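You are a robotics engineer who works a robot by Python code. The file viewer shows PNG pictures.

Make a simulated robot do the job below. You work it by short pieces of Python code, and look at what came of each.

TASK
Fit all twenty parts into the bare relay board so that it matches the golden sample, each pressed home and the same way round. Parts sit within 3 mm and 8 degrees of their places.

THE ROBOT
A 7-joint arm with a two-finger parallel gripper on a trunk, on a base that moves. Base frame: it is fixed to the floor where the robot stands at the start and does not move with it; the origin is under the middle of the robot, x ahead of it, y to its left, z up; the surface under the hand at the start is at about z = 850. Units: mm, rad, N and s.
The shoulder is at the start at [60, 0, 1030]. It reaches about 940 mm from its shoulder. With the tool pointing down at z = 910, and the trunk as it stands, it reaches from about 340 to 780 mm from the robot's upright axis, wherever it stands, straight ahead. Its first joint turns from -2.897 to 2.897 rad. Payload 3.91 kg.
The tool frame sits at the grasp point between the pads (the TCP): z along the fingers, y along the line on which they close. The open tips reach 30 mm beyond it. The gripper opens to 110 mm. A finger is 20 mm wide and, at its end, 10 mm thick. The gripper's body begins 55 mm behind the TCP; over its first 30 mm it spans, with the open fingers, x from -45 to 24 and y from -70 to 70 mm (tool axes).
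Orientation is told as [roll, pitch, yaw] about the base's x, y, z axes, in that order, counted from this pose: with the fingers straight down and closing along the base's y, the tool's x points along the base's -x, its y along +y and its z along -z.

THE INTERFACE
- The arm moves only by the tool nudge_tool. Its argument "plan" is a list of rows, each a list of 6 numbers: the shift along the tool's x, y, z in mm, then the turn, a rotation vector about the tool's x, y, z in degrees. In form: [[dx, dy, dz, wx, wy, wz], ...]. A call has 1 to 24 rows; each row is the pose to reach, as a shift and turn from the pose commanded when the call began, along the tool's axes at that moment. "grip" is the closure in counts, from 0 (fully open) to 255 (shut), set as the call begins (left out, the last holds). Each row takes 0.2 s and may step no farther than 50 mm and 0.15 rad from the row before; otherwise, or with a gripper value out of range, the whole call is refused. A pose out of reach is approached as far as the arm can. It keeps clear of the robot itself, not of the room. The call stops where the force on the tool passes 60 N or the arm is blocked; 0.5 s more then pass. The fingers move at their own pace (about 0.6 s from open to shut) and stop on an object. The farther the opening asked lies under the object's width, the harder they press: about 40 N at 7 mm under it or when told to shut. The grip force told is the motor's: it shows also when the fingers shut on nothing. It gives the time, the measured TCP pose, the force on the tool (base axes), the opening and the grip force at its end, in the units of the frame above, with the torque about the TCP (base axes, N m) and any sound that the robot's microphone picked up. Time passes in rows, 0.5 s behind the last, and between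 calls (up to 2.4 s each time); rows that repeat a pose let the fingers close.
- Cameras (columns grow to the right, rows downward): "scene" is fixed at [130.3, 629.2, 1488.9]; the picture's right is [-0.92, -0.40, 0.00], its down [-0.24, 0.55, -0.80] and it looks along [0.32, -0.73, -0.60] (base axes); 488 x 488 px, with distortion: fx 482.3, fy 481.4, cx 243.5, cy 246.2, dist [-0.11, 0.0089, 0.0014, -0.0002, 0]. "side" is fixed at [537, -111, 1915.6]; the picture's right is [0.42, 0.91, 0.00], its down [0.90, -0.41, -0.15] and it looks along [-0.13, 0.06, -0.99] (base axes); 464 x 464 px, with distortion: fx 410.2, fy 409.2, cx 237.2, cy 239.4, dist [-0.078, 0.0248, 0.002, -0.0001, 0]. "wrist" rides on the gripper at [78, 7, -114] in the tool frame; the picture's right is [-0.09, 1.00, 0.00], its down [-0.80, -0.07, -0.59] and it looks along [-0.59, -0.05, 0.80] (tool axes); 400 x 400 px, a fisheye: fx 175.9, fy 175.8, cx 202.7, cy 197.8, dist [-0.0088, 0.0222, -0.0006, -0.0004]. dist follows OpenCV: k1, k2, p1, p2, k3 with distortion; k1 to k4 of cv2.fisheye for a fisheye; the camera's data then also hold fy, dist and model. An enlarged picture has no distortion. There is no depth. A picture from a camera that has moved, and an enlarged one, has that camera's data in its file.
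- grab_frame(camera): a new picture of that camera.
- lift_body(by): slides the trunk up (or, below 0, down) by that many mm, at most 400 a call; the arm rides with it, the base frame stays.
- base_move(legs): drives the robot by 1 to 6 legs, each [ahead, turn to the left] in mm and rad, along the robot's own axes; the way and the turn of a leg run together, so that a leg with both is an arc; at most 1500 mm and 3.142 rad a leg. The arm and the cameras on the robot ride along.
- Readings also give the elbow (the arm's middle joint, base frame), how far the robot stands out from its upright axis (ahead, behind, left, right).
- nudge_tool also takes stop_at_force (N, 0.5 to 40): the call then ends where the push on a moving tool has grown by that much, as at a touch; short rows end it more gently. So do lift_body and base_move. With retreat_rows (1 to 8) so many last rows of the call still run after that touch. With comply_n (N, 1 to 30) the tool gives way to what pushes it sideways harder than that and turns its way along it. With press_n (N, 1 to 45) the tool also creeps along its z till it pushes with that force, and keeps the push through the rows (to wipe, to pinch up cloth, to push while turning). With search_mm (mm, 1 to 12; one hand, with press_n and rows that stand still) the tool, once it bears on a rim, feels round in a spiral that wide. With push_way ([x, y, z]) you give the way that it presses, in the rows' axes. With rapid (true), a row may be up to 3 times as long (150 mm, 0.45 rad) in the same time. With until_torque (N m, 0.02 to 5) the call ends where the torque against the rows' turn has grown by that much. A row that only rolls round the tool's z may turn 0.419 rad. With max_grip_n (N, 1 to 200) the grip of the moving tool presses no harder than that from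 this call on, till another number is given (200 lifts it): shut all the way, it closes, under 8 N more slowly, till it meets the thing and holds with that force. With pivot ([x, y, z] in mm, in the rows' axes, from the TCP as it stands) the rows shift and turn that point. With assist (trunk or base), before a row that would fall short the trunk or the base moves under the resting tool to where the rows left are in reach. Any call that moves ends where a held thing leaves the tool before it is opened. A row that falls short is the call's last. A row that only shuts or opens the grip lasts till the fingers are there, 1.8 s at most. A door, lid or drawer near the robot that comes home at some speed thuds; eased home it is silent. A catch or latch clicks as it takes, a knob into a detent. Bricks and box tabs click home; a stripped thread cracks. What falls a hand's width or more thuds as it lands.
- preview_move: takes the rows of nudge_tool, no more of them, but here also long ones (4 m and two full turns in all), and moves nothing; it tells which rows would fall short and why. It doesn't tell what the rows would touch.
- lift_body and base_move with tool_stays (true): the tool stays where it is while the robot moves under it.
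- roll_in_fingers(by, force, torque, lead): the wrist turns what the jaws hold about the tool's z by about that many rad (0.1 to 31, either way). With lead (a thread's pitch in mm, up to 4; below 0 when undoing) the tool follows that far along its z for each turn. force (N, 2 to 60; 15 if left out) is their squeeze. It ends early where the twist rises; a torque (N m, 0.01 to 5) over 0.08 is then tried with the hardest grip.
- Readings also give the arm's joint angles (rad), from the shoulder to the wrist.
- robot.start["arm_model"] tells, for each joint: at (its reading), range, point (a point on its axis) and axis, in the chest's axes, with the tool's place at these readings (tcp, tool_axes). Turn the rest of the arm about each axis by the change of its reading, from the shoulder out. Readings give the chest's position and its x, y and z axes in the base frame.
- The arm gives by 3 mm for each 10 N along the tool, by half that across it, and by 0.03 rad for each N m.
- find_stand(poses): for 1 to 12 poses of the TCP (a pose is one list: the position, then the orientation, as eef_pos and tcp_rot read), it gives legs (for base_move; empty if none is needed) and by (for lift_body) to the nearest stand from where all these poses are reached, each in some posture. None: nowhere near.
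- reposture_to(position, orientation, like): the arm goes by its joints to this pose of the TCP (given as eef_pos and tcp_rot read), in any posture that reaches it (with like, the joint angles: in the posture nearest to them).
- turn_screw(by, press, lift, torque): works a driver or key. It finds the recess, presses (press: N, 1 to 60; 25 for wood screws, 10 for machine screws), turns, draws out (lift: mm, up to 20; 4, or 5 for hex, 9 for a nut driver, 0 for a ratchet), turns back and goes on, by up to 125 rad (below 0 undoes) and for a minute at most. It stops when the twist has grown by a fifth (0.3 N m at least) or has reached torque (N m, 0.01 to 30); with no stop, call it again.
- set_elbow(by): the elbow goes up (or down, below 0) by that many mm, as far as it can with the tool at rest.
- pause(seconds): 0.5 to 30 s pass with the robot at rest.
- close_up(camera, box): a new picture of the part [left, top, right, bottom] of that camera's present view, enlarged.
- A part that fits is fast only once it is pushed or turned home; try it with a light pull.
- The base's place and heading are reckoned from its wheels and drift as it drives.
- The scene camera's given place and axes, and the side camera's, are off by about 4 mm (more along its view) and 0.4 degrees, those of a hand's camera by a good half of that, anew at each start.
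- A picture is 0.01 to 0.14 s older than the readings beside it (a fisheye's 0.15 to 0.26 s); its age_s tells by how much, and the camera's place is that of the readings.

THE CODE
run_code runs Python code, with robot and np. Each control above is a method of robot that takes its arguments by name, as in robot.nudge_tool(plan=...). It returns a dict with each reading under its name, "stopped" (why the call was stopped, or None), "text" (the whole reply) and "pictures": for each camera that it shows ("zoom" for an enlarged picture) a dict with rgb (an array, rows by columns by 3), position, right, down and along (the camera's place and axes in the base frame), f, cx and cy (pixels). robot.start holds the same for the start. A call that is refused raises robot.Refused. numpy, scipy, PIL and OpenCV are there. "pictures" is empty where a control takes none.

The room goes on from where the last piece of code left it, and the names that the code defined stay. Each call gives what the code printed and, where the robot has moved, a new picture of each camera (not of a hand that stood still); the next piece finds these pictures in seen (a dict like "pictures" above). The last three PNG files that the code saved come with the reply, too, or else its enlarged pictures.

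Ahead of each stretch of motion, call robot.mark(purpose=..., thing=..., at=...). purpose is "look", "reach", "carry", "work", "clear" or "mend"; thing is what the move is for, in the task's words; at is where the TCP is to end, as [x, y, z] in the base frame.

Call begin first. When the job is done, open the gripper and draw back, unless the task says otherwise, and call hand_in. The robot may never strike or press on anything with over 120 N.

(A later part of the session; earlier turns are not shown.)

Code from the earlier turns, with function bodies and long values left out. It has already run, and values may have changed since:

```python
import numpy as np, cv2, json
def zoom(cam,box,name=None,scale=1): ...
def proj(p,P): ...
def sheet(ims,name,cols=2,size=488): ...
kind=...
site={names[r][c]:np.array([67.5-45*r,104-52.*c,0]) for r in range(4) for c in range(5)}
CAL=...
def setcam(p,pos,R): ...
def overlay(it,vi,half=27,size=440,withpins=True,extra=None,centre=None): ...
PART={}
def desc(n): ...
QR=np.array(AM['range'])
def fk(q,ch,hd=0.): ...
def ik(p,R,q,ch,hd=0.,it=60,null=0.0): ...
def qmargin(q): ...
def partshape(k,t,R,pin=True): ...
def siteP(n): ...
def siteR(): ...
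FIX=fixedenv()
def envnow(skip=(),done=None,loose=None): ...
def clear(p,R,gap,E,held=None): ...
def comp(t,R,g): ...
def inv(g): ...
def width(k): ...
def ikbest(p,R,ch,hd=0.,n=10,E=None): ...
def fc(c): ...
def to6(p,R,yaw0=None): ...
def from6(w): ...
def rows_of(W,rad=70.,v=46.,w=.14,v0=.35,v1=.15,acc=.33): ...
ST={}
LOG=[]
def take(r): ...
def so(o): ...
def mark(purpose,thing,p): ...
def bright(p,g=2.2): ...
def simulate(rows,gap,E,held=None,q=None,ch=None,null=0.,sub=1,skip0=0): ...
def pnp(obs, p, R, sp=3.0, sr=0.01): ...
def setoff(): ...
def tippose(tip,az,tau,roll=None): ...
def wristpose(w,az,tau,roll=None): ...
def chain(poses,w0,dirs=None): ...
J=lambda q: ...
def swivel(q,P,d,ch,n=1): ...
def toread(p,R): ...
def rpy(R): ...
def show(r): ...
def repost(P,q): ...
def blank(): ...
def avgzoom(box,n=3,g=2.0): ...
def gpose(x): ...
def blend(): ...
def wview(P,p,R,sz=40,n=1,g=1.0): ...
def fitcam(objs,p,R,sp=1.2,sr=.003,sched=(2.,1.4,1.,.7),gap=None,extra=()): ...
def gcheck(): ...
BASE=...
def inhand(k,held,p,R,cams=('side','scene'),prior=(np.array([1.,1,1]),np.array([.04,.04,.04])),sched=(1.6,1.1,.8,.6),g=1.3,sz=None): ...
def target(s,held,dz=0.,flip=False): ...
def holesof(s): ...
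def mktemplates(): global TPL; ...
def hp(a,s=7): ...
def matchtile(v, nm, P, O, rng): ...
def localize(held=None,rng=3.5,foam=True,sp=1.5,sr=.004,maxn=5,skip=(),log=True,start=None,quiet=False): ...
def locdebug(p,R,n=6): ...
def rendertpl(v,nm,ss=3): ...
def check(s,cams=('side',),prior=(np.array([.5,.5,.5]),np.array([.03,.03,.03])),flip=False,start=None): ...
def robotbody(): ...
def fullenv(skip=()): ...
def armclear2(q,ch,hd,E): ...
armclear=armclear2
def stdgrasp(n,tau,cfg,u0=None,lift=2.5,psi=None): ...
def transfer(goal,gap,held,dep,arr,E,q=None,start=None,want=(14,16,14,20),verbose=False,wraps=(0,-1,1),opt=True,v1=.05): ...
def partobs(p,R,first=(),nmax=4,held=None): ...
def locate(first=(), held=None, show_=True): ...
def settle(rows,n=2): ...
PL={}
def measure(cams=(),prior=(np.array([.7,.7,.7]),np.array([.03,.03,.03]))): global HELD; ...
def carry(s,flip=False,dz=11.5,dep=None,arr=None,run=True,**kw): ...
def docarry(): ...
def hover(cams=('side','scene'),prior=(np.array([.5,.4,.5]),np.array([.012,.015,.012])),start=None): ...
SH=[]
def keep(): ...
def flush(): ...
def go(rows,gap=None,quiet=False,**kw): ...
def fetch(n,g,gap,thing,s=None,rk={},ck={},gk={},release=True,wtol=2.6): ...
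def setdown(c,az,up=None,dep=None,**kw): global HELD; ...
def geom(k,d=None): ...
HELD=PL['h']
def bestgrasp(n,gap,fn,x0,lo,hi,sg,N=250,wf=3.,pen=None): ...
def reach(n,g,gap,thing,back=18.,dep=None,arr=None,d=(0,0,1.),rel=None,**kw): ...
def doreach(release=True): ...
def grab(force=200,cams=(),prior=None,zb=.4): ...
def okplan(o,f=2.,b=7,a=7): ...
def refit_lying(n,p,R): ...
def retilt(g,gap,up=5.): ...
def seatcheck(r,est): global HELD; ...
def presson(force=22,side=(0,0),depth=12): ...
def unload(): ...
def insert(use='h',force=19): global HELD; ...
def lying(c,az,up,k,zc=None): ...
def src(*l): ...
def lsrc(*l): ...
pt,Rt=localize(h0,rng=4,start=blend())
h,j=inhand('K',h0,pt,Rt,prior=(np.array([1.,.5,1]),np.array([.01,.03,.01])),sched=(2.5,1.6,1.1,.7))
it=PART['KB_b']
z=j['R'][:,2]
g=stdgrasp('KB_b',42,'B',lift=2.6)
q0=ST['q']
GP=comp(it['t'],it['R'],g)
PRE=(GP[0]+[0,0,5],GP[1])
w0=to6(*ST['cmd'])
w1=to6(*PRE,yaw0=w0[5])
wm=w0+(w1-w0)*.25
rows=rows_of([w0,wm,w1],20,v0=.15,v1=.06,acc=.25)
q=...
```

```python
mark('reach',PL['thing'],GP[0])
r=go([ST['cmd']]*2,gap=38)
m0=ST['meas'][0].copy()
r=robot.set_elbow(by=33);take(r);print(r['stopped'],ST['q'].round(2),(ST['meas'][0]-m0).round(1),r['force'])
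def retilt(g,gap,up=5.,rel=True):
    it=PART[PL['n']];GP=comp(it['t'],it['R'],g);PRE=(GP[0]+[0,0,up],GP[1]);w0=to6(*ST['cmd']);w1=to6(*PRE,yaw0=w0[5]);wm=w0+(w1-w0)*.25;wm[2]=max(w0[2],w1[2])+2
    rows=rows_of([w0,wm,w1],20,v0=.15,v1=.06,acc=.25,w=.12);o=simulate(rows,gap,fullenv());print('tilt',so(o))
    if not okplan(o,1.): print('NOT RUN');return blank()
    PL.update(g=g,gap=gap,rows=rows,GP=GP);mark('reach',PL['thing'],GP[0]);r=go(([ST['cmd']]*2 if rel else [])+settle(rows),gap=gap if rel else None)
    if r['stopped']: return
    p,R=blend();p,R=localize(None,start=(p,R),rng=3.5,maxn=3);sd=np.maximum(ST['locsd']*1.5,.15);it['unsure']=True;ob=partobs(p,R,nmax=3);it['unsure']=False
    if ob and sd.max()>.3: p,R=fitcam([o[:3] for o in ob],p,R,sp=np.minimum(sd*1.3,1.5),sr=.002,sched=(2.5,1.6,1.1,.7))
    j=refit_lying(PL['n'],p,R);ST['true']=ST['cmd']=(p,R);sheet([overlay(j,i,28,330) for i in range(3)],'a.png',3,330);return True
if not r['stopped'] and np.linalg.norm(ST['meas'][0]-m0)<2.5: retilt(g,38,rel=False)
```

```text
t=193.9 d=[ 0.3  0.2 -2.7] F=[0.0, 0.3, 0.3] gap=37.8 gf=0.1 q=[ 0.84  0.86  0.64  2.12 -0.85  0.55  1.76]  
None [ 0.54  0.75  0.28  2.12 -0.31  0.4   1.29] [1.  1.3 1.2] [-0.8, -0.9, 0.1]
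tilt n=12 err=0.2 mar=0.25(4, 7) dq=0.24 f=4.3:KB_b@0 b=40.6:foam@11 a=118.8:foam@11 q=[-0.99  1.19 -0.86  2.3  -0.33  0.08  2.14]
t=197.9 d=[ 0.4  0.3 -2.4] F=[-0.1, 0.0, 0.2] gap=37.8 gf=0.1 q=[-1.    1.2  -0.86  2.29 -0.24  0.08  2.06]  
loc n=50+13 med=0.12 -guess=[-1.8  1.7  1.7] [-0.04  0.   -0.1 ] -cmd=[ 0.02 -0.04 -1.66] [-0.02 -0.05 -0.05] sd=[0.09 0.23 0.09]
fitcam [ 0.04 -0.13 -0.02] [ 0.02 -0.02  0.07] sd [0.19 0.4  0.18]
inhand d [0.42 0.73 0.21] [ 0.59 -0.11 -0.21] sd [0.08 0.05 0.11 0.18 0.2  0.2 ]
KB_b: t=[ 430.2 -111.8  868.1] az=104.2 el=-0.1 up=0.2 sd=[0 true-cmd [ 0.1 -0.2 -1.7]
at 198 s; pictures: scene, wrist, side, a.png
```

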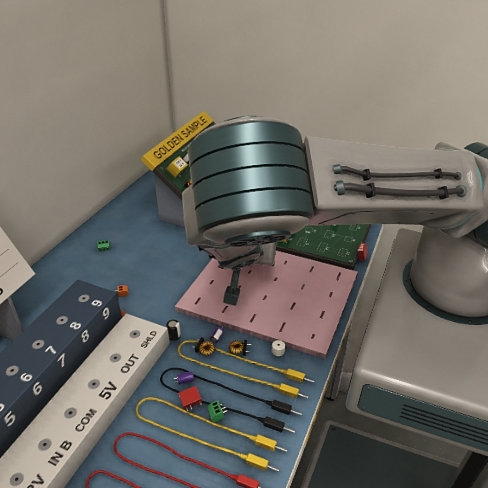

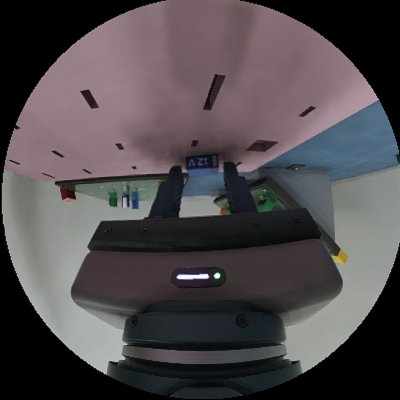

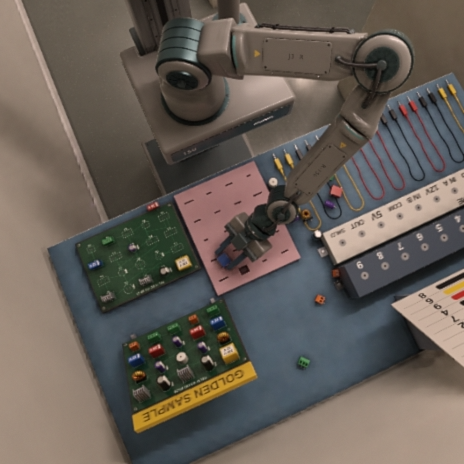

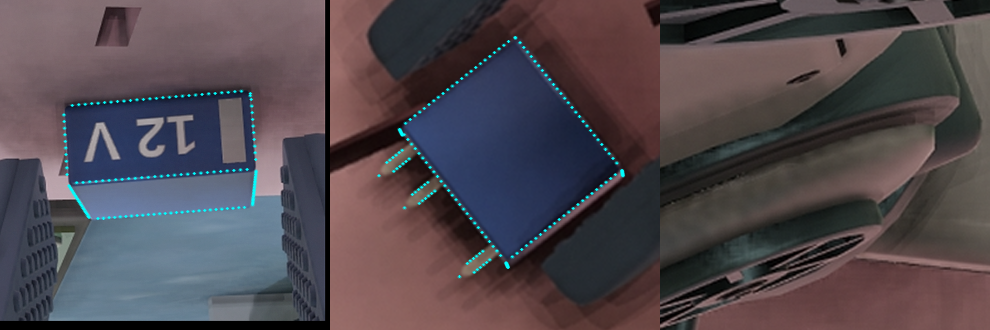

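```python
SH.clear()
j=grab(cams=('side',))
if j is not None:
    keep();print('gap',ST['gap'])
    if abs(ST['gap']+1-29)<2.6:
        carry('K1');keep()
flush()
```

```text
t=199.2 d=[ 0.5  0.4 -0.1] F=[-0.7, 0.4, 0.0] gap=27.7 gf=40.5 q=[-1.    1.22 -0.86  2.3  -0.24  0.06  2.06]  
inhand d [-0.07  0.28  0.13] [-0.04  0.7   0.19] sd [0.1  0.05 0.07 0.21 0.26 0.35]
gap 27.7
plan wrap=0 cost=5.9 n=20 err=0.3 mar=0.22(4, 3) dq=0.18 f=13.5:foam@0 b=32.8:T1@19 h=4.0:board@19 a=105.1:goldparts@19 q=[ 0.48  0.86  0.04  1.96 -0.37  1.03 -0.13]
at home 4.3:board 21.3:T1 96.5:goldparts
t=203.9 d=[ 1.5 -0.7 -0.1] F=[0.3, -0.9, -0.8] gap=27.7 gf=40.4 q=[ 0.47  0.87  0.03  1.95 -0.37  1.03 -0.14]  
loc n=63+24 med=0.27 -guess=[-1.5  0.5  0.9] [ 0.    0.04 -0.03] -cmd=[ 1.22 -0.6  -0.97] [-0.19  0.08  0.34] sd=[0.03 0.02 0.02]
inhand d [ 0.06 -0.02  0.35] [ 0.07 -0.58 -0.12] sd [0.11 0.23 0.41 0.55 0.22 0.31]
inhand d [-0.25  0.07 -0.68] [ 0.24 -0.15 -0.11] sd [0.05 0.15 0.1  0.38 0.17 0.19]
wrist pins - site [ 1.29 -0.87  3.92] [-0.12 -0.49  0.22]
all pins - site [ 1.07 -0.77  3.23] [ 0.12 -0.65  0.12]
at 204 s; pictures: scene, wrist, side, a.png
```

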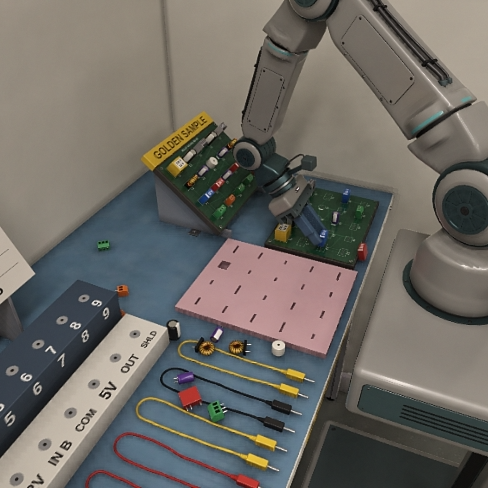

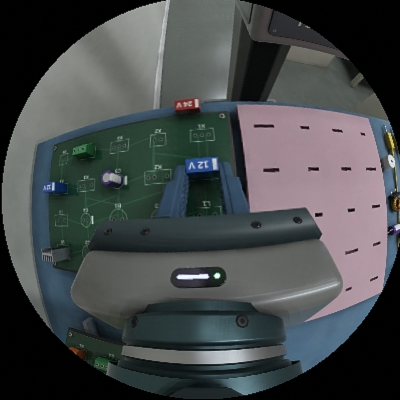

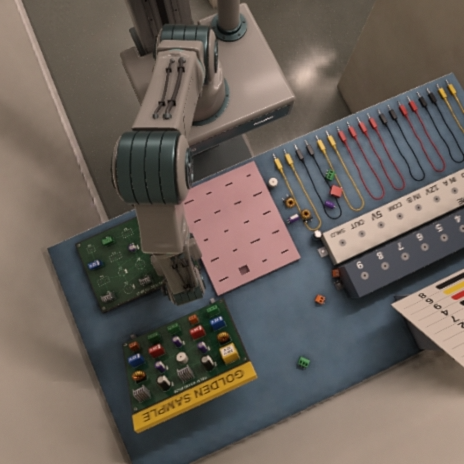

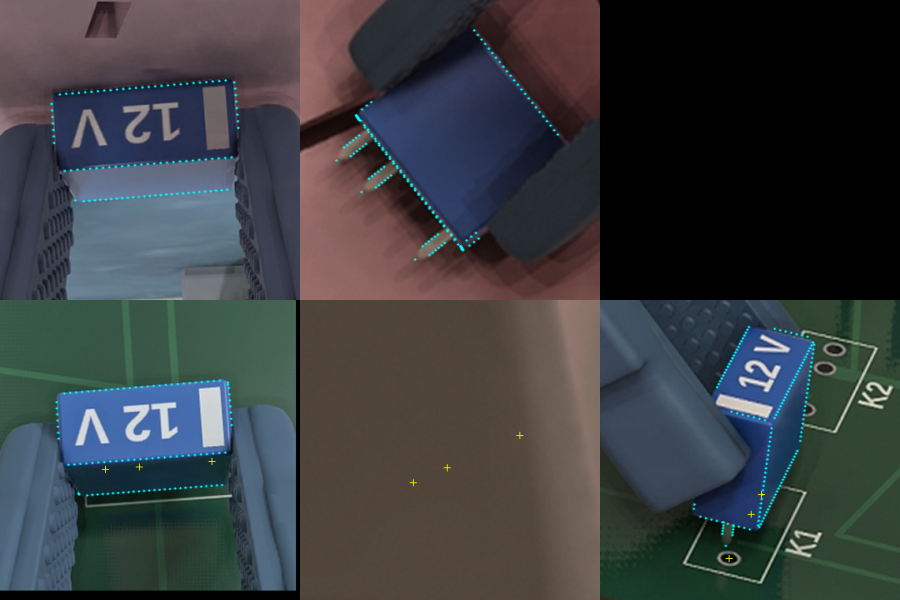

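```python
r=insert()
```

```text
t 206.9 stopped in row 12: | heard snap | F [0.8, 0.9, 0.2] gap 27.7
inhand d [ 0.05 -0.23 -0.39] [-0.59 -0.55 -0.45] sd [0.07 0.17 0.11 0.41 0.21 0.25]
part - site [ 0.11 -0.17 -0.19] [-0.47 -0.13 -0.51]
OK
at 207 s; pictures: scene, wrist, side, a.png
```

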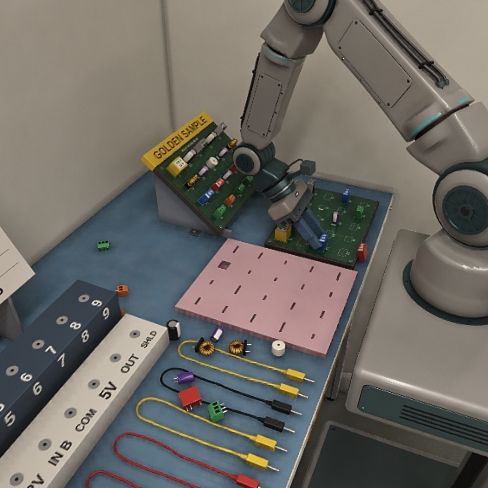

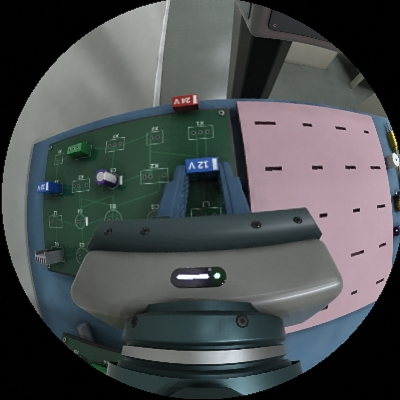

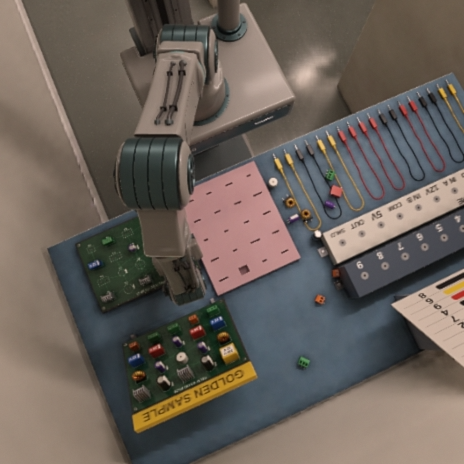

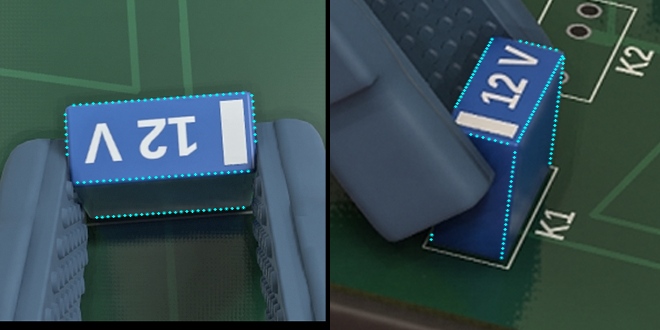

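```python
def envall(skip):
    E=dict(FIX)
    for s in site:
        if s not in skip: E[s]=partshape(kind[s],siteP(s),siteR(),False)
    return E
def marg(P,bx,E=None,n=5):
    ch=ST['ch']+[bx+15,0,0];old=ST['ch'];ST['ch']=ch
    try:
        rb={'robot':robotbody()};r=ikbest(*P,ch,n=n,E=E);c=min(clear(*P,38,rb)[1][0],99)
    finally: ST['ch']=old
    return (f"{r[0][0]:.2f}/q7={r[0][1][6]:.1f}" if r else '--')+(f'!{c:.0f}' if c<25 else '')
def table(n,s,g,gap,flip=False,bxs=(-15,-110,-200),skip=(),lab=''):
    it=PART[n];GP=comp(it['t'],it['R'],g);h=(it['k'],)+inv(g);H=target(s,h,0,flip);E=fullenv([n]+list(skip));E.pop('robot');w=width(it['k'])+8
    En=envnow();
    print(n,s,lab,'pick',fc(clear(*GP,gap,E)),[marg(GP,b,E) for b in bxs],'| home now',fc(clear(*H,w,En)),'all',fc(clear(*H,w,envall([s]))),[marg(H,b,En) for b in bxs])
print(ST['ch'])
for n,s in(('X3_a','X3'),('X2_a','X5')):
    for cfg in'FB':
        for tau in(38,45): table(n,s,stdgrasp(n,tau,cfg),width(PART[n]['k'])+10,lab=f'{cfg}{tau}')
for n,s in(('CS_a','C4'),('CS_b','C3'),('CS_a','C3'),('CS_b','C4')):
    for cfg in'FB':
        for tau in(42,52): table(n,s,stdgrasp(n,tau,cfg),26,lab=f'{cfg}{tau}')
blank()
```

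```text
[ -13.4   -0.4 1165. ]
X3_a X3 F38 pick 2.1:table 27.2:table ['0.83/q7=-0.8', '0.62/q7=1.9', '--'] | home now 2.7:board 59.8:KR_b all 2.7:board 60.0:None ['0.13/q7=-0.1', '0.22/q7=-2.8', '0.38/q7=-2.6']
X3_a X3 F45 pick 2.1:table 38.1:table ['0.88/q7=-1.0', '0.63/q7=-1.5', '--'] | home now 2.7:board 57.1:KR_b all 2.7:board 60.0:None ['0.14/q7=-0.2', '0.21/q7=-0.1', '0.35/q7=-0.1']
X3_a X3 B38 pick 2.1:table 14.9:X2_a ['0.70/q7=1.9', '0.58/q7=1.7', '--'] | home now 2.7:board 59.8:KR_b all 2.7:board 60.0:None ['0.13/q7=-0.1', '0.22/q7=-2.7', '0.38/q7=-2.5']
X3_a X3 B45 pick 2.1:table 23.5:dark ['0.78/q7=1.7', '0.61/q7=1.6', '--'] | home now 2.7:board 57.1:KR_b all 2.7:board 60.0:None ['0.14/q7=-0.1', '0.22/q7=-2.7', '0.35/q7=-2.6']
X2_a X5 F38 pick 2.2:table 27.4:table ['0.57/q7=0.1', '0.80/q7=0.3', '0.78/q7=-2.2'] | home now 2.7:board 60.0:None all 2.7:board 60.0:None ['0.44/q7=-1.2', '0.52/q7=-0.9', '0.66/q7=-0.8']
X2_a X5 F45 pick 2.1:table 38.3:table ['0.59/q7=0.3', '0.93/q7=0.5', '0.84/q7=-2.0'] | home now 2.7:board 60.0:None all 2.7:board 60.0:None ['0.45/q7=-1.3', '0.51/q7=-0.9', '0.64/q7=-0.7']
X2_a X5 B38 pick 2.2:table 10.0:foam ['0.57/q7=-0.1', '0.85/q7=-0.1', '0.66/q7=-1.8'] | home now 2.7:board 60.0:None all 2.7:board 60.0:None ['0.44/q7=0.3', '0.52/q7=0.4', '0.66/q7=0.6']
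X2_a X5 B45 pick 2.1:table 28.9:foam ['0.59/q7=-0.1', '0.85/q7=-0.4', '0.76/q7=-1.5'] | home now 2.7:board 60.0:None all 2.7:board 60.0:None ['0.45/q7=0.2', '0.51/q7=0.3', '0.64/q7=0.4']
CS_a C4 F42 pick 1.9:L_b 19.8:white ['0.62/q7=-0.3', '0.90/q7=-0.6', '0.87/q7=-0.7'] | home now 3.0:board 31.5:C5 all 0.3:K3 31.5:C5 ['0.14/q7=0.5', '0.35/q7=0.7', '0.60/q7=0.8']
CS_a C4 F52 pick 2.4:table 27.5:white ['0.54/q7=-0.4', '0.82/q7=-0.7', '0.96/q7=-0.7'] | home now 3.0:board 15.5:KR_b all -0.6:K3 7.0:X1 ['0.10/q7=0.5', '0.30/q7=0.7', '0.55/q7=0.9']
CS_a C4 B42 pick 1.9:L_b 19.8:white ['0.62/q7=2.2', '0.84/q7=2.2', '0.78/q7=2.2'] | home now 3.0:board 26.7:C5 all 0.3:K3 20.2:K2 ['0.14/q7=-2.1', '0.35/q7=-1.9', '0.60/q7=-1.7']
CS_a C4 B52 pick 2.4:table 27.5:white ['0.54/q7=2.1', '0.82/q7=2.1', '0.88/q7=2.1'] | home now 3.0:board 19.6:C5 all -0.6:K3 4.6:K2 ['0.10/q7=-2.1', '0.30/q7=-1.9', '0.55/q7=-1.8']
CS_b C3 F42 pick -1.4:leads 25.2:L_a ['0.04/q7=-2.3', '0.28/q7=-2.3', '0.55/q7=-2.3'] | home now 3.0:board 26.0:U1 all 3.0:board 23.5:L2 ['0.69/q7=-2.3', '0.72/q7=-2.3', '0.70/q7=-2.3']
CS_b C3 F52 pick -1.8:leads 39.6:L_a ['0.08/q7=-2.3', '0.33/q7=-2.3', '0.61/q7=-2.3'] | home now 3.0:board 16.0:U2 all 3.0:board -0.9:L2 ['0.65/q7=-2.3', '0.67/q7=-2.3', '0.52/q7=-2.3']
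CS_b C3 B42 pick -1.4:leads 13.3:B ['0.04/q7=-0.1', '0.28/q7=-0.0', '0.55/q7=-0.0'] | home now 3.0:board 26.0:U1 all 3.0:board 18.1:C2 ['0.82/q7=0.3', '0.80/q7=0.5', '0.66/q7=0.6']
CS_b C3 B52 pick -1.8:leads 39.7:B ['0.08/q7=-2.2', '0.33/q7=0.0', '0.61/q7=-0.0'] | home now 3.0:board 18.3:U1 all 3.0:board 4.3:C4 ['0.72/q7=0.3', '0.62/q7=0.5', '0.48/q7=0.7']
CS_a C3 F42 pick 1.9:L_b 19.8:white ['0.62/q7=-0.3', '0.90/q7=-0.6', '0.87/q7=-0.7'] | home now 3.0:board 31.8:K1 all 0.3:K2 31.8:K1 ['--', '0.20/q7=1.0', '0.46/q7=1.1']
CS_a C3 F52 pick 2.4:table 27.5:white ['0.54/q7=-0.4', '0.82/q7=-0.7', '0.96/q7=-0.7'] | home now 3.0:board 19.3:K1 all -1.3:L1 19.3:K1 ['--', '0.17/q7=0.5', '0.43/q7=0.6']
CS_a C3 B42 pick 1.9:L_b 19.8:white ['0.62/q7=2.2', '0.84/q7=2.2', '0.78/q7=2.2'] | home now 3.0:board 22.6:K1 all 0.3:K2 22.6:K1 ['--', '0.20/q7=-1.8', '0.46/q7=-1.9']
CS_a C3 B52 pick 2.4:table 27.5:white ['0.54/q7=2.1', '0.82/q7=2.1', '0.88/q7=2.1'] | home now 3.0:board 13.8:K1 all -1.3:L1 13.8:K1 ['--', '0.17/q7=-1.7', '0.43/q7=-1.9']
CS_b C4 F42 pick -1.4:leads 25.2:L_a ['0.04/q7=-2.3', '0.28/q7=-2.3', '0.55/q7=-2.3'] | home now 3.0:board -31.4:wallR all 3.0:board -31.4:wallR ['--', '--', '--']
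CS_b C4 F52 pick -1.8:leads 39.6:L_a ['0.08/q7=-2.3', '0.33/q7=-2.3', '0.61/q7=-2.3'] | home now 3.0:board -57.9:wallR all 3.0:board -57.9:wallR ['--', '--', '--']
CS_b C4 B42 pick -1.4:leads 13.3:B ['0.04/q7=-0.1', '0.28/q7=-0.0', '0.55/q7=-0.0'] | home now 3.0:board -31.4:wallR all 3.0:board -31.4:wallR ['--', '--', '--']
CS_b C4 B52 pick -1.8:leads 39.7:B ['0.08/q7=-2.2', '0.33/q7=0.0', '0.61/q7=-0.0'] | home now 3.0:board -57.9:wallR all 3.0:board -57.9:wallR ['--', '--', '--']
at 207 s; pictures: none, as the robot has not moved
```

```python
bxs=(-110,-150,-200)
table('X3_a','X3',stdgrasp('X3_a',40,'F'),35,bxs=(-110,-130,-150,-170))
for cfg in'FB':
    table('X3_b','X1',stdgrasp('X3_b',48,cfg),35,bxs=bxs,skip=['KR_a'],lab=cfg)
    table('X3_b','X3',stdgrasp('X3_b',48,cfg),35,bxs=bxs,skip=['KR_a'],lab=cfg)
    table('X3_a','X1',stdgrasp('X3_a',40,cfg),35,bxs=bxs,lab=cfg)
    table('X2_a','X2',stdgrasp('X2_a',40,cfg),27,bxs=bxs,lab=cfg)
    for s in('K2','K3'): table('KR_a',s,stdgrasp('KR_a',42,cfg),38,bxs=bxs,lab=cfg)
    for n in('L_a','L_b'):
        for s in('L1','L2'):
            for fl in(False,True): table(n,s,stdgrasp(n,42,cfg),36,fl,bxs=bxs,lab=cfg+str(fl))
blank()
```

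```text
X3_a X3  pick 2.1:table 30.4:table ['0.62/q7=-1.4', '0.50/q7=1.7', '--', '--'] | home now 2.7:board 59.0:KR_b all 2.7:board 60.0:None ['0.22/q7=-2.8', '0.25/q7=-2.7', '0.28/q7=-2.7', '0.31/q7=-2.7']
X3_b X1 F pick -2.4:leads 20.4:white ['0.28/q7=-0.2', '0.13/q7=-0.2', '--'] | home now 2.7:board 51.7:KR_b all 2.7:board 60.0:None ['--', '0.03/q7=-2.7', '0.12/q7=-2.6']
X3_b X3 F pick -2.4:leads 20.4:white ['0.28/q7=-0.2', '0.13/q7=-0.2', '--'] | home now 2.7:board 56.0:KR_b all 2.7:board 60.0:None ['0.22/q7=-0.1', '0.27/q7=-0.1', '0.35/q7=-0.1']
X3_a X1 F pick 2.1:table 30.4:table ['0.62/q7=-1.4', '--', '--'] | home now 2.7:board 54.7:KR_b all 2.7:board 60.0:None ['--', '0.04/q7=-2.6', '0.15/q7=-2.5']
X2_a X2 F pick 2.2:table 30.5:table ['0.83/q7=0.3', '0.90/q7=0.5', '0.81/q7=-2.2'] | home now 2.7:board 54.8:KR_b all 2.7:board 60.0:None ['0.09/q7=-2.7', '0.15/q7=-2.7', '0.25/q7=-2.6']
KR_a K2 F pick 0.5:leads 10.6:white ['0.89/q7=0.8', '0.78/q7=0.9', '0.61/q7=0.9'] | home now 4.3:board 26.1:C1 all 4.3:board 26.1:C1 ['0.64/q7=2.4', '0.59/q7=2.4', '0.48/q7=2.5']
KR_a K3 F pick 0.5:leads 10.6:white ['0.89/q7=0.8', '0.78/q7=0.9', '0.61/q7=0.9'] | home now 4.3:board 26.3:U2 all 4.3:board 26.1:C2 ['0.66/q7=2.3', '0.54/q7=2.4', '0.36/q7=2.5']
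L_a L1 FFalse pick 0.8:leads 2.3:CB_b ['0.54/q7=0.0', '0.42/q7=-0.0', '0.23/q7=-0.0'] | home now 1.7:T1 3.8:goldparts all 1.7:T1 3.8:goldparts ['0.55/q7=2.4', '0.50/q7=2.5', '0.36/q7=2.6']
L_a L1 FTrue pick 0.8:leads 2.3:CB_b ['0.54/q7=0.0', '0.42/q7=-0.0', '0.23/q7=-0.0'] | home now 3.6:board 41.9:K1 all 3.6:board 38.8:X1 ['0.14/q7=-2.5', '0.23/q7=-2.5', '0.36/q7=-2.4']
L_a L2 FFalse pick 0.8:leads 2.3:CB_b ['0.54/q7=0.0', '0.42/q7=-0.0', '0.23/q7=-0.0'] | home now 3.6:board 9.2:goldparts all 3.6:board 9.2:goldparts ['0.45/q7=2.4', '0.22/q7=2.5', '--']
L_a L2 FTrue pick 0.8:leads 2.3:CB_b ['0.54/q7=0.0', '0.42/q7=-0.0', '0.23/q7=-0.0'] | home now 3.6:board 38.8:X4 all 3.6:board 38.8:X4 ['0.65/q7=-0.8', '0.72/q7=-0.7', '0.83/q7=-0.7']
L_b L1 FFalse pick -6.3:CS_a 22.2:leads ['0.27/q7=-2.0', '0.37/q7=-2.0', '0.50/q7=-2.0'] | home now 1.7:T1 3.8:goldparts all 1.7:T1 3.8:goldparts ['0.55/q7=2.4', '0.50/q7=2.5', '0.36/q7=2.6']
L_b L1 FTrue pick -6.3:CS_a 22.2:leads ['0.27/q7=-2.0', '0.37/q7=-2.0', '0.50/q7=-2.0'] | home now 3.6:board 41.9:K1 all 3.6:board 38.8:X1 ['0.14/q7=-2.5', '0.23/q7=-2.5', '0.36/q7=-2.4']
L_b L2 FFalse pick -6.3:CS_a 22.2:leads ['0.27/q7=-2.0', '0.37/q7=-2.0', '0.50/q7=-2.0'] | home now 3.6:board 9.2:goldparts all 3.6:board 9.2:goldparts ['0.45/q7=2.4', '0.22/q7=2.5', '--']
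L_b L2 FTrue pick -6.3:CS_a 22.2:leads ['0.27/q7=-2.0', '0.37/q7=-2.0', '0.50/q7=-2.0'] | home now 3.6:board 38.8:X4 all 3.6:board 38.8:X4 ['0.65/q7=-0.8', '0.72/q7=-0.7', '0.83/q7=-0.7']
X3_b X1 B pick -2.4:leads -18.6:white ['0.22/q7=2.7', '0.10/q7=2.7', '--'] | home now 2.7:board 51.7:KR_b all 2.7:board 60.0:None ['--', '0.03/q7=-2.6', '0.12/q7=-2.5']
X3_b X3 B pick -2.4:leads -18.6:white ['0.22/q7=2.7', '0.10/q7=2.7', '--'] | home now 2.7:board 56.0:KR_b all 2.7:board 60.0:None ['0.22/q7=-2.8', '0.27/q7=-2.7', '0.35/q7=-2.6']
X3_a X1 B pick 2.1:table 19.1:X2_a ['0.59/q7=1.7', '--', '--'] | home now 2.7:board 54.7:KR_b all 2.7:board 60.0:None ['--', '0.04/q7=-2.6', '0.15/q7=-2.5']
X2_a X2 B pick 2.2:table 15.5:foam ['0.83/q7=-0.2', '0.71/q7=-0.6', '0.70/q7=-1.7'] | home now 2.7:board 54.8:KR_b all 2.7:board 60.0:None ['0.09/q7=-2.7', '0.15/q7=-2.6', '0.25/q7=-2.5']
KR_a K2 B pick 0.5:leads 13.4:white ['0.88/q7=-2.1', '0.81/q7=-2.1', '0.64/q7=-2.1'] | home now 4.3:board 14.3:C1 all 4.3:board 14.3:C1 ['0.76/q7=-0.4', '0.66/q7=-0.4', '0.51/q7=-0.4']
KR_a K3 B pick 0.5:leads 13.4:white ['0.88/q7=-2.1', '0.81/q7=-2.1', '0.64/q7=-2.1'] | home now 4.3:board 26.3:U2 all 4.3:board 14.3:C2 ['0.68/q7=-0.6', '0.55/q7=-0.6', '0.36/q7=-0.5']
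L_a L1 BFalse pick 0.8:leads -6.7:white ['0.33/q7=-2.7', '0.27/q7=2.7', '0.16/q7=2.8'] | home now 1.7:T1 33.4:C1 all 1.7:T1 33.4:C1 ['0.68/q7=-0.3', '0.57/q7=-0.3', '0.39/q7=-0.3']
L_a L1 BTrue pick 0.8:leads -6.7:white ['0.33/q7=-2.7', '0.27/q7=2.7', '0.16/q7=2.8'] | home now 3.6:board 40.4:KR_b all 3.6:board 26.6:X1 ['0.14/q7=-2.5', '0.23/q7=-2.4', '0.36/q7=-2.4']
L_a L2 BFalse pick 0.8:leads -6.7:white ['0.33/q7=-2.7', '0.27/q7=2.7', '0.16/q7=2.8'] | home now 3.6:board 35.4:U2 all 3.6:board 33.4:C2 ['0.45/q7=-0.6', '0.22/q7=-0.6', '--']
L_a L2 BTrue pick 0.8:leads -6.7:white ['0.33/q7=-2.7', '0.27/q7=2.7', '0.16/q7=2.8'] | home now 3.6:board 35.6:X4 all 3.6:board 26.6:X5 ['0.65/q7=0.5', '0.72/q7=0.5', '0.83/q7=0.7']
L_b L1 BFalse pick -6.3:CS_a 8.4:leads ['0.27/q7=0.4', '0.37/q7=0.3', '0.50/q7=0.3'] | home now 1.7:T1 33.4:C1 all 1.7:T1 33.4:C1 ['0.68/q7=-0.3', '0.57/q7=-0.3', '0.39/q7=-0.3']
L_b L1 BTrue pick -6.3:CS_a 8.4:leads ['0.27/q7=0.4', '0.37/q7=0.3', '0.50/q7=0.3'] | home now 3.6:board 40.4:KR_b all 3.6:board 26.6:X1 ['0.14/q7=-2.5', '0.23/q7=-2.4', '0.36/q7=-2.4']
L_b L2 BFalse pick -6.3:CS_a 8.4:leads ['0.27/q7=0.4', '0.37/q7=0.3', '0.50/q7=0.3'] | home now 3.6:board 35.4:U2 all 3.6:board 33.4:C2 ['0.45/q7=-0.6', '0.22/q7=-0.6', '--']
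L_b L2 BTrue pick -6.3:CS_a 8.4:leads ['0.27/q7=0.4', '0.37/q7=0.3', '0.50/q7=0.3'] | home now 3.6:board 35.6:X4 all 3.6:board 26.6:X5 ['0.65/q7=0.5', '0.72/q7=0.5', '0.83/q7=0.7']
at 207 s; pictures: none, as the robot has not moved
```

```python
print(ST['r']['text'])
p=setcam(seen['side'],*CAL['side'])
for x in(-300,-450,-600,-750):
    print(x,[proj(p,np.array([x,y,0.]))[0].round(0) for y in(-300,0,300)])
z=zoom('side',[60,0,400,200]);z2=zoom('scene',[288,200,488,488])
sheet([bright(z,1.4),bright(z2,1.4)],'a.png',2,600)
```

```text
clock: 206.9
eef_pos: [327.0, -196.1, 899.7]
tcp_rot: [-0.001, 0.733, 0.001]
force: [0.8, 0.9, 0.2]
wrist_torque: [0.05, -0.07, -0.02]
finger_gap: 27.7
grasp_force: 39.7
joint angles: [0.459, 0.892, 0.028, 1.943, -0.367, 1.025, -0.129]
elbow: [334.4, -138.5, 1376.8]
joints allow a turn about the tool's z of: [4.538, -3.491]
trunk travel left (down, up): [-611.0, -1.0]
robot x, y, heading: [-17.0, 1.3, -0.0]
stands out: [536.0, 250.0, 258.0, 258.0]
chest position: [-13.4, -0.4, 1165.0]
chest axes: [[1.0, -0.0007, -0.0002], [0.0007, 1.0, -0.0001], [0.0002, 0.0001, 1.0]]
heard: snap
stopped in row 12: the force on the tool changed by as much as was asked; the commanded pose now lies on the row's line, as far along as the tool got
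-300 [array([132., 160.]), array([188., 136.]), array([243., 113.])]
-450 [array([121., 135.]), array([176., 111.]), array([231.,  88.])]
-600 [array([110., 109.]), array([165.,  86.]), array([218.,  64.])]
-750 [array([100.,  85.]), array([154.,  62.]), array([207.,  40.])]
at 207 s; pictures: a.png
```

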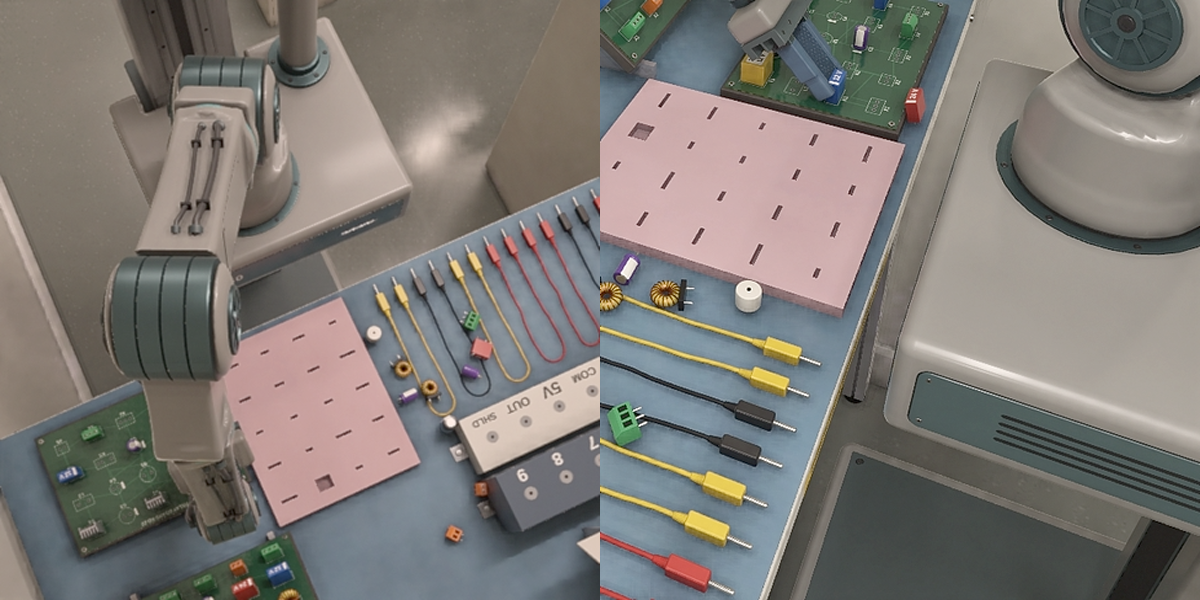

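```python
def tryplan(n,g,gap,s,flip=False,dx=0.,q=None,start=None,back=18.,opt=False,skip=()):
    it=PART[n];GP=comp(it['t'],it['R'],g);PRE=(GP[0]+[0,0,back],GP[1]);rel=max(gap,ST['gap']+9.5);h=(it['k'],)+inv(g)
    rows,o=transfer(PRE,rel,None,[(0,0,48)],[(0,0,35)],fullenv(skip),q=q,start=start,opt=opt)
    q1=ik(*GP,o['q'],ST['ch'])[0];old=ST['ch'];st=GP
    try:
        if dx:
            st=(GP[0]+[0,0,50],GP[1]);q1=ik(*st,q1,old)[0];ST['ch']=old+[dx,0,0];st=(st[0]+[dx,0,0],st[1])
        rows2,o2=transfer(target(s,h,11.5,flip),width(it['k']),h,[(0,0,45 if not dx else 5)],[(0,0,45)],fullenv([n]+list(skip)),q=q1,start=st,opt=opt)
        H=target(s,h,-3,flip);q2,e=ik(*H,o2['q'],ST['ch']);print('   home mar',qmargin(q2).min().round(2),round(e,1))
    finally: ST['ch']=old
    return q2,target(s,h,0,flip)
for cfg in'FB':
    print(cfg);tryplan('X3_a',stdgrasp('X3_a',40,cfg),35,'X3',dx=-95)
blank()
```

```text
F
plan wrap=0 cost=7.0 n=23 err=0.2 mar=0.59(4, 2) dq=0.09 f=3.8:K1@0 b=30.9:T1@0 a=48.6:dark@22 q=[-0.18  1.14  0.04  1.39 -1.51  0.78 -0.82]
plan wrap=0 cost=37.6 n=24 err=0.1 mar=0.00(5, 13) dq=0.24 f=14.2:board@23 h=4.0:board@23 a=94.6:dark@0 q=[ 1.91  1.08  0.89  2.36 -2.85  0.21  1.42]
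   home mar 0.01 0.0
B
plan wrap=0 cost=5.4 n=19 err=0.3 mar=0.59(4, 2) dq=0.15 f=3.8:K1@0 b=22.1:dark@17 a=41.6:dark@18 q=[-0.65  1.31 -0.76  1.39 -0.43  0.34  1.77]
plan wrap=1 cost=24.4 n=33 err=0.3 mar=0.12(4, 25) dq=0.21 f=14.2:board@32 b=34.0:dark@0 h=4.0:board@32 a=88.9:dark@0 q=[ 0.15  1.29 -1.07  2.36 -1.01 -1.6  -2.59]
   home mar 0.22 0.0
at 207 s; pictures: none, as the robot has not moved
```

```python
np.set_printoptions(suppress=True,linewidth=170)
ch2=ST['ch']+[-95,0,0]
for s,n in(('X3','X3_a'),('X5','X2_a')):
  for cfg in'FB':
    g=stdgrasp(n,40,cfg);h=(PART[n]['k'],)+inv(g);H=target(s,h,0);print(s,cfg)
    for m,q in ikbest(*H,ch2,n=14)[:9]: print('   ',round(m,2),q.round(2),fk(q,ch2,0)[2][3].round(0))
for l in LOG[-60:]:
    r=l['r'];
    if 130<r['clock']<172: print(r['clock'],np.round(r['eef_pos']),np.round(r['joint angles'],2))
blank()
```

```text
X3 F
    0.22 [ 1.03  0.8  -0.08  2.35 -1.11 -0.75  0.04] [ 103. -257. 1404.]
    0.22 [ 0.33  1.09 -0.84  2.35  2.07  1.35 -2.75] [ 272. -140. 1318.]
    0.22 [ 0.35  1.07 -0.82  2.35  2.07  1.33 -2.76] [ 267. -144. 1324.]
    0.22 [ 0.37  1.05 -0.79  2.35  2.06  1.3  -2.78] [ 261. -150. 1331.]
    0.22 [ 1.32  0.81  0.23  2.35 -1.05 -0.55 -0.13] [  35. -290. 1400.]
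    0.22 [ 1.37  0.82  0.29  2.35 -1.03 -0.51 -0.18] [  22. -295. 1397.]
    0.22 [ 1.5   0.86  0.43  2.35 -0.94 -0.42 -0.31] [ -11. -309. 1388.]
    0.22 [ 1.79  1.01  0.74  2.35 -0.31 -0.23 -1.07] [ -96. -335. 1343.]
    0.22 [ 1.8   1.02  0.76  2.35 -0.26 -0.23 -1.13] [-100. -336. 1340.]
X3 B
    0.22 [ 0.27  1.16 -0.92  2.35 -1.04 -1.44 -2.7 ] [ 289. -123. 1296.]
    0.22 [ 0.27  1.15 -0.91  2.35 -1.05 -1.43 -2.7 ] [ 287. -125. 1298.]
    0.22 [ 0.28  1.14 -0.9   2.35 -1.05 -1.41 -2.71] [ 284. -128. 1303.]
    0.22 [ 0.29  1.13 -0.89  2.35 -1.05 -1.41 -2.72] [ 283. -129. 1305.]
    0.22 [ 0.29  1.13 -0.89  2.35 -1.05 -1.4  -2.72] [ 282. -130. 1305.]
    0.22 [ 0.32  1.09 -0.85  2.35 -1.07 -1.36 -2.74] [ 273. -139. 1317.]
    0.22 [ 0.35  1.07 -0.82  2.35 -1.07 -1.33 -2.76] [ 268. -144. 1323.]
    0.22 [ 0.91  0.81 -0.21  2.35  2.02  0.83  0.1 ] [ 130. -242. 1401.]
    0.22 [ 0.95  0.8  -0.17  2.35  2.02  0.8   0.08] [ 121. -247. 1402.]
X5 F
    0.52 [ 1.03  0.87 -0.21  2.05 -1.45 -0.79  0.4 ] [ 105. -275. 1382.]
    0.52 [ 1.9   1.12  0.84  2.05 -0.56  0.08 -0.92] [-135. -344. 1307.]
    0.52 [ 1.89  1.12  0.84  2.05 -0.51  0.08 -0.97] [-134. -344. 1308.]
    0.52 [ 1.89  1.11  0.83  2.05 -0.38  0.07 -1.09] [-132. -344. 1310.]
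    0.52 [ 1.87  1.1   0.8   2.05 -0.    0.07 -1.46] [-125. -343. 1316.]
    0.52 [ 1.87  1.1   0.8   2.05 -0.03  0.07 -1.43] [-126. -343. 1315.]
    0.52 [ 1.86  1.09  0.79  2.05  0.14  0.07 -1.59] [-123. -342. 1318.]
    0.52 [ 1.86  1.09  0.79  2.05  0.14  0.07 -1.59] [-123. -342. 1318.]
    0.52 [ 1.86  1.09  0.79  2.05  0.14  0.07 -1.6 ] [-123. -342. 1318.]
X5 B
    0.52 [ 1.19  0.86 -0.02  2.05  1.64  0.66  0.38] [  65. -291. 1386.]
    0.52 [1.23 0.86 0.02 2.05 1.63 0.63 0.38] [  56. -294. 1386.]
    0.52 [1.31 0.86 0.11 2.05 1.6  0.57 0.37] [  37. -301. 1385.]
    0.52 [1.37 0.87 0.19 2.05 1.57 0.52 0.37] [  21. -307. 1383.]
    0.52 [1.84 1.07 0.76 2.05 0.59 0.08 1.11] [-114. -341. 1325.]
    0.52 [1.82 1.06 0.74 2.05 0.75 0.09 0.96] [-109. -340. 1328.]
    0.52 [1.83 1.06 0.75 2.05 0.71 0.09 1.  ] [-111. -341. 1327.]
    0.42 [ 1.74  1.    0.64  2.05 -1.94 -0.17 -2.58] [ -84. -335. 1345.]
    0.39 [ 1.73  0.99  0.62  2.05 -1.91 -0.18 -2.61] [ -80. -335. 1347.]
130.6 [ 417. -185.  978.] [-0.14  0.89 -0.55  1.78 -0.07  1.15  1.2 ]
133.5 [ 320. -289.  907.] [-0.17  1.12 -0.83  2.    0.17  0.66  1.95]
137.9 [ 321. -289.  897.] [-0.15  1.13 -0.81  2.    0.18  0.65  1.94]
144.3 [736. -98. 900.] [ 0.5   1.11  0.5   1.62  0.46 -0.42  2.28]
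145.7 [725. -99. 881.] [ 0.54  1.15  0.53  1.64  0.4  -0.47  2.3 ]
146.4 [725. -99. 881.] [ 0.53  1.15  0.53  1.64  0.4  -0.47  2.3 ]
150.3 [ 441. -216. 1092.] [ 1.85  0.77  1.32  2.34 -0.6   0.06  1.19]
153.7 [ 237. -354.  908.] [ 2.44  1.49  1.18  2.28 -1.57  0.48 -0.29]
161.2 [ 489. -258.  902.] [ 1.31  1.29  1.15  1.83 -1.4   1.05  0.37]
162.5 [ 495. -257.  882.] [ 1.28  1.33  1.13  1.78 -1.42  1.06  0.37]
163.1 [ 495. -257.  882.] [ 1.28  1.33  1.12  1.78 -1.42  1.06  0.37]
165.5 [440. -59. 897.] [ 1.07  1.22  1.14  2.22 -1.58  1.    1.07]
170.9 [464. -60. 900.] [ 0.72  1.43  1.04  1.49 -0.87  1.74  0.59]
171.7 [462. -61. 894.] [ 0.72  1.44  1.03  1.5  -0.88  1.74  0.58]
at 207 s; pictures: none, as the robot has not moved
```

```python
def topposts(P,ch):
    out=[];w=P[0]-205*P[1][:,2]-ch;a=-np.arctan2(w[1],w[0]-60)
    for q5 in(-2.2,-.8,.8,2.2):
        for q6 in(.8,-.8):
            for q7 in(-2,0,2):
                q,e=ik(*P,np.array([a,.9,0,1.9,q5,q6,q7]),ch,ST['hd'],30)
                if e>1: continue
                for _ in range(14):
                    if abs(q[2])<.08: break
                    q=swivel(q,P,-np.clip(q[2],-.25,.25),ch)
                if abs(q[2])<.5 and np.linalg.norm(fk(q,ch,ST['hd'])[0]-P[0])<1 and q[1]>0 and not any(abs(q-o).max()<.6 for o in out): out.append(q)
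    return out
def transfer(goal,gap,held,dep,arr,E,q=None,start=None,want=(14,16,14,20),verbose=False,wraps=(0,-1,1),opt=True,v1=.05,joint=True):
    start=start or ST['cmd'];w0=to6(*start);dep=[np.array(d,float) for d in dep];arr=[np.array(d,float) for d in arr];best=[];qs=ST['q'] if q is None else q;ch=ST['ch']
    ra=[max(8,.6*np.linalg.norm(d-e)) for d,e in zip(dep,[0*dep[0]]+dep)];rb=[max(8,.6*np.linalg.norm(d-e)) for d,e in zip(arr,[0*arr[0]]+arr)][::-1]
    A=[w0]+[w0+np.r_[d,0,0,0] for d in dep]
    def ends(w1): return [w1+np.r_[d,0,0,0] for d in arr[::-1]]+[w1]
    def build(k,hh,sx):
        w1=to6(*goal,yaw0=w0[5]);w1[5]+=2*np.pi*k;B=ends(w1);a,b=A[-1].copy(),B[0].copy()
        if hh is None: M=[]
        else:
            z=max(a[2],b[2])+hh;M=[a+(b-a)*s for s in(.22,.78)]
            for m in M: m[2]=z;m[0]+=sx
        return A+M+B,ra+[90]*len(M)+rb,len(A),len(M)
    def buildJ(qa,qb,hh):
        M=[];y=w0[5]
        for i,s in enumerate(np.linspace(0,1,13)):
            t,R=fk(qa+(qb-qa)*s,ch,ST['hd'])[:2];w=to6(t,R,yaw0=y);y=w[5]
            if i in(3,6,9): M.append((s,w))
        B=ends(to6(*goal,yaw0=y));a,b=A[-1],B[0];MM=[]
        for s,w in M:
            l=a+(b-a)*s;w[:2]=(w[:2]+2*l[:2])/3;w[2]=max(a[2],b[2])+hh;MM.append(w)
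        return A+MM+B,ra+[120]*3+rb,len(A),3
    def cost(W,rad):
        rows=rows_of(W,rad,v=44,w=.135,v0=1.7,v1=1.7);qq=qs;c=0;mar=9
        for i,(p,R) in enumerate(rows):
            q2,e=ik(p,R,qq,ch,ST['hd'],16);c+=5*e*(e>1)+200*max(0,abs(q2-qq).max()-.28);qq=q2;mar=min(mar,qmargin(qq).min())
            if c>3000: return 1e4,qq,99
            f=min(1,.15+min(np.linalg.norm(p-start[0]),np.linalg.norm(p-goal[0]))/70)
            cl=list(clear(p,R,gap,E,held));cl+=[(99,None)]*(3-len(cl));cl.append(armclear(qq,ch,ST['hd'],E))
            for j in range(4): c+=max(0,want[j]*f-cl[j][0])**2*.15
        return c+len(rows)*.35+150*max(0,.2-mar)+12*max(0,abs(qq[2])-.6)**2+4*max(0,.5-qmargin(qq)[4:].min()),qq,len(rows)
    for k in wraps:
        if abs(to6(*goal,yaw0=w0[5])[5]+2*np.pi*k-w0[5])>5.6: continue
        for hh,sx in((None,0),(25,0),(70,0),(130,0),(50,70),(50,-70)):
            W,rad,na,nm=build(k,hh,sx);c,qe,n=cost(W,rad);best.append((c,k,hh,sx,W,rad,na,nm,n))
            if c>2500 and hh==25: break
    best.sort(key=lambda a:a[0])
    if joint and best[0][0]>best[0][8]*.35+1.5:
        qa=ik(*from6(A[-1]),qs,ch,ST['hd'])[0]
        for qb in topposts((goal[0]+arr[-1],goal[1]),ch):
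            for hh in(10,50,110):
                W,rad,na,nm=buildJ(qa,qb,hh);c,qe,n=cost(W,rad);best.append((c,'J',hh,0,W,rad,na,nm,n))
    best.sort(key=lambda a:a[0]);c,k,hh,sx,W,rad,na,nm,n=best[0]
    if verbose: print([(round(b[0],1),)+b[1:4] for b in best[:8]])
    if opt and c>n*.35+2.:
        bb=[b for b in best if b[7]][0];c2,W2,rad2,na,nm=bb[0],bb[4],bb[5],bb[6],bb[7];rs=np.random.RandomState(0)
        for it in range(150):
            V=[w.copy() for w in W2];V[na+rs.randint(nm)]+=rs.randn(6)*[35,35,25,.2,.2,.35]*rs.rand()*(rs.rand(6)<.6);s=cost(V,rad2)[0]
            if s<c2: W2,c2=V,s
        if c2<c: W,rad,c,k=W2,rad2,c2,bb[1]
    rows=rows_of(W,rad,v0=.2,v1=v1,acc=.22);o=simulate(rows,gap,E,held,q=q);o['cost']=c;print(f'plan wrap={k} cost={c:.1f}',so(o));return rows,o
import time;t0=time.time()
for cfg in'FB':
    print(cfg);tryplan('X3_a',stdgrasp('X3_a',40,cfg),35,'X3',dx=-95,opt=True);print(time.time()-t0)
blank()
```

```text
F
plan wrap=0 cost=7.0 n=23 err=0.2 mar=0.59(4, 2) dq=0.09 f=3.8:K1@0 b=30.9:T1@0 a=48.6:dark@22 q=[-0.18  1.14  0.04  1.39 -1.51  0.78 -0.82]
plan wrap=J cost=8.0 n=26 err=0.2 mar=0.19(4, 23) dq=0.27 f=14.2:board@25 h=4.0:board@25 a=95.9:dark@0 q=[ 0.77  0.8  -0.37  2.36 -1.15 -0.92  0.19]
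   home mar 0.22 0.0
52.765546560287476
B
plan wrap=0 cost=5.5 n=19 err=0.3 mar=0.59(4, 2) dq=0.15 f=3.8:K1@0 b=22.1:dark@17 a=41.6:dark@18 q=[-0.65  1.31 -0.76  1.39 -0.43  0.34  1.77]
plan wrap=J cost=8.7 n=27 err=0.2 mar=0.19(4, 24) dq=0.24 f=14.2:board@26 b=31.8:dark@0 h=4.0:board@26 a=90.2:dark@0 q=[ 1.    0.76 -0.11  2.36  2.    0.75  0.08]
   home mar 0.22 0.0
106.69668436050415
at 207 s; pictures: none, as the robot has not moved
```

```python
SH.clear()
fetch('X3_a',stdgrasp('X3_a',40,'F'),35,'green terminal for X3')
```

```text
plan wrap=0 cost=7.0 n=23 err=0.2 mar=0.59(4, 2) dq=0.09 f=3.8:K1@0 b=30.9:T1@0 a=48.6:dark@22 q=[-0.18  1.14  0.04  1.39 -1.51  0.78 -0.82]
at grasp 2.1:table 30.4:table 33.5:dark
t=213.3 d=[-0.   2.1  0. ] F=[-0.1, 0.4, 0.2] gap=36.8 gf=0.0 q=[-0.19  1.14  0.02  1.39 -1.49  0.77 -0.82]  
no landmarks; blend [730.   -4.7 896. ]
fitcam [ 0.03 -0.49  0.42] [-0. -0. -0.] sd [0.37 0.38 1.23]
X3_a moved [ 0.06 -0.09 -0.26] [-0.6  0.  -0.1]
true-cmd [0.57 0.5  0.12] [ 0.2  -0.12 -0.1 ]
t=215.0 d=[-2.4  3.   0.2] F=[0.5, 0.1, 0.5] gap=23.4 gf=40.2 q=[-0.19  1.18  0.02  1.37 -1.52  0.78 -0.8 ]  
inhand d [ 0.57  0.35 -0.47] [0.25 0.16 0.33] sd [0.43 0.05 0.15 0.23 0.58 0.47]
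at 215 s; pictures: scene, wrist, side, a.png
```

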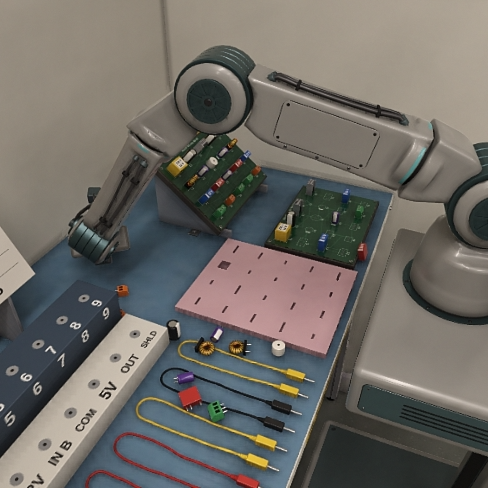

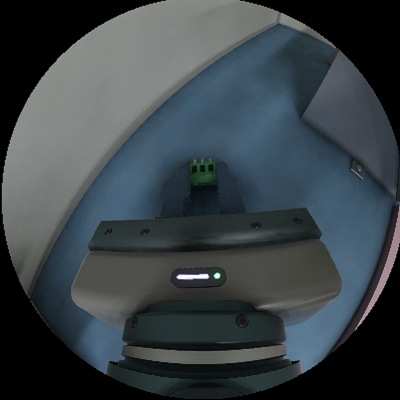

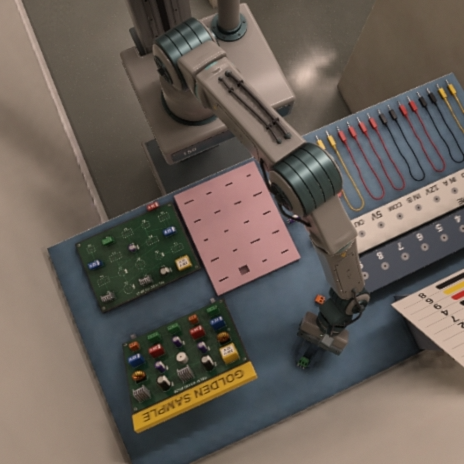

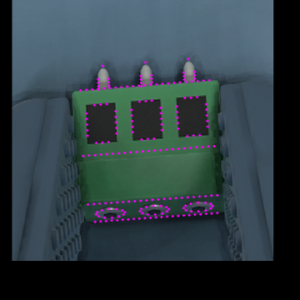

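```python
p,R=ST['cmd'];w0=to6(p,R);rows=rows_of([w0,w0+[0,0,50,0,0,0]],10,v0=.25,v1=.3)
q=ik(*rows[-1],ST['q'],ST['ch'])[0];E=fullenv();E.pop('robot')
print([(fc(clear(rows[-1][0]+[dx,0,0],R,24,E,HELD)),fc([armclear(q,ST['ch']+[dx,0,0],0,E)])) for dx in(0,-50,-100)])
def basemove(dx):
    global BASE
    c0=ST['ch'].copy();m0=ST['meas'][0].copy();r=robot.base_move(legs=[[float(dx),0.]]);take(r);BASE+=1
    print(r['clock'],r['stopped'],r['robot x, y, heading'],'chest',(ST['ch']-c0).round(1),'tcp',(ST['meas'][0]-m0).round(1),r['force'])
    ST['cmd']=(ST['cmd'][0]+ST['ch']-c0,ST['cmd'][1]);return r
mark('carry',PL['thing'],target('X3',HELD,0)[0])
r=go(rows)
if not r['stopped']: r=basemove(-95)
blank()
```

```text
[('52.1:table 60.0:None 48.9:table', '75.6:dark'), ('52.1:table 60.0:None 48.9:table', '75.6:dark'), ('52.1:table 60.0:None 48.9:table', '87.3:dark')]
t=216.1 d=[0.2 2.9 0.9] F=[-0.6, -0.7, 0.5] gap=23.4 gf=39.6 q=[-0.19  1.08  0.04  1.42 -1.47  0.8  -0.87]  
217.4 None [-111.7, -0.7, -0.0] chest [-99.    0.   -0.1] tcp [-98.9  -1.9  -0.5] [-0.2, 0.8, 0.1]
at 217 s; pictures: scene, wrist, side
```

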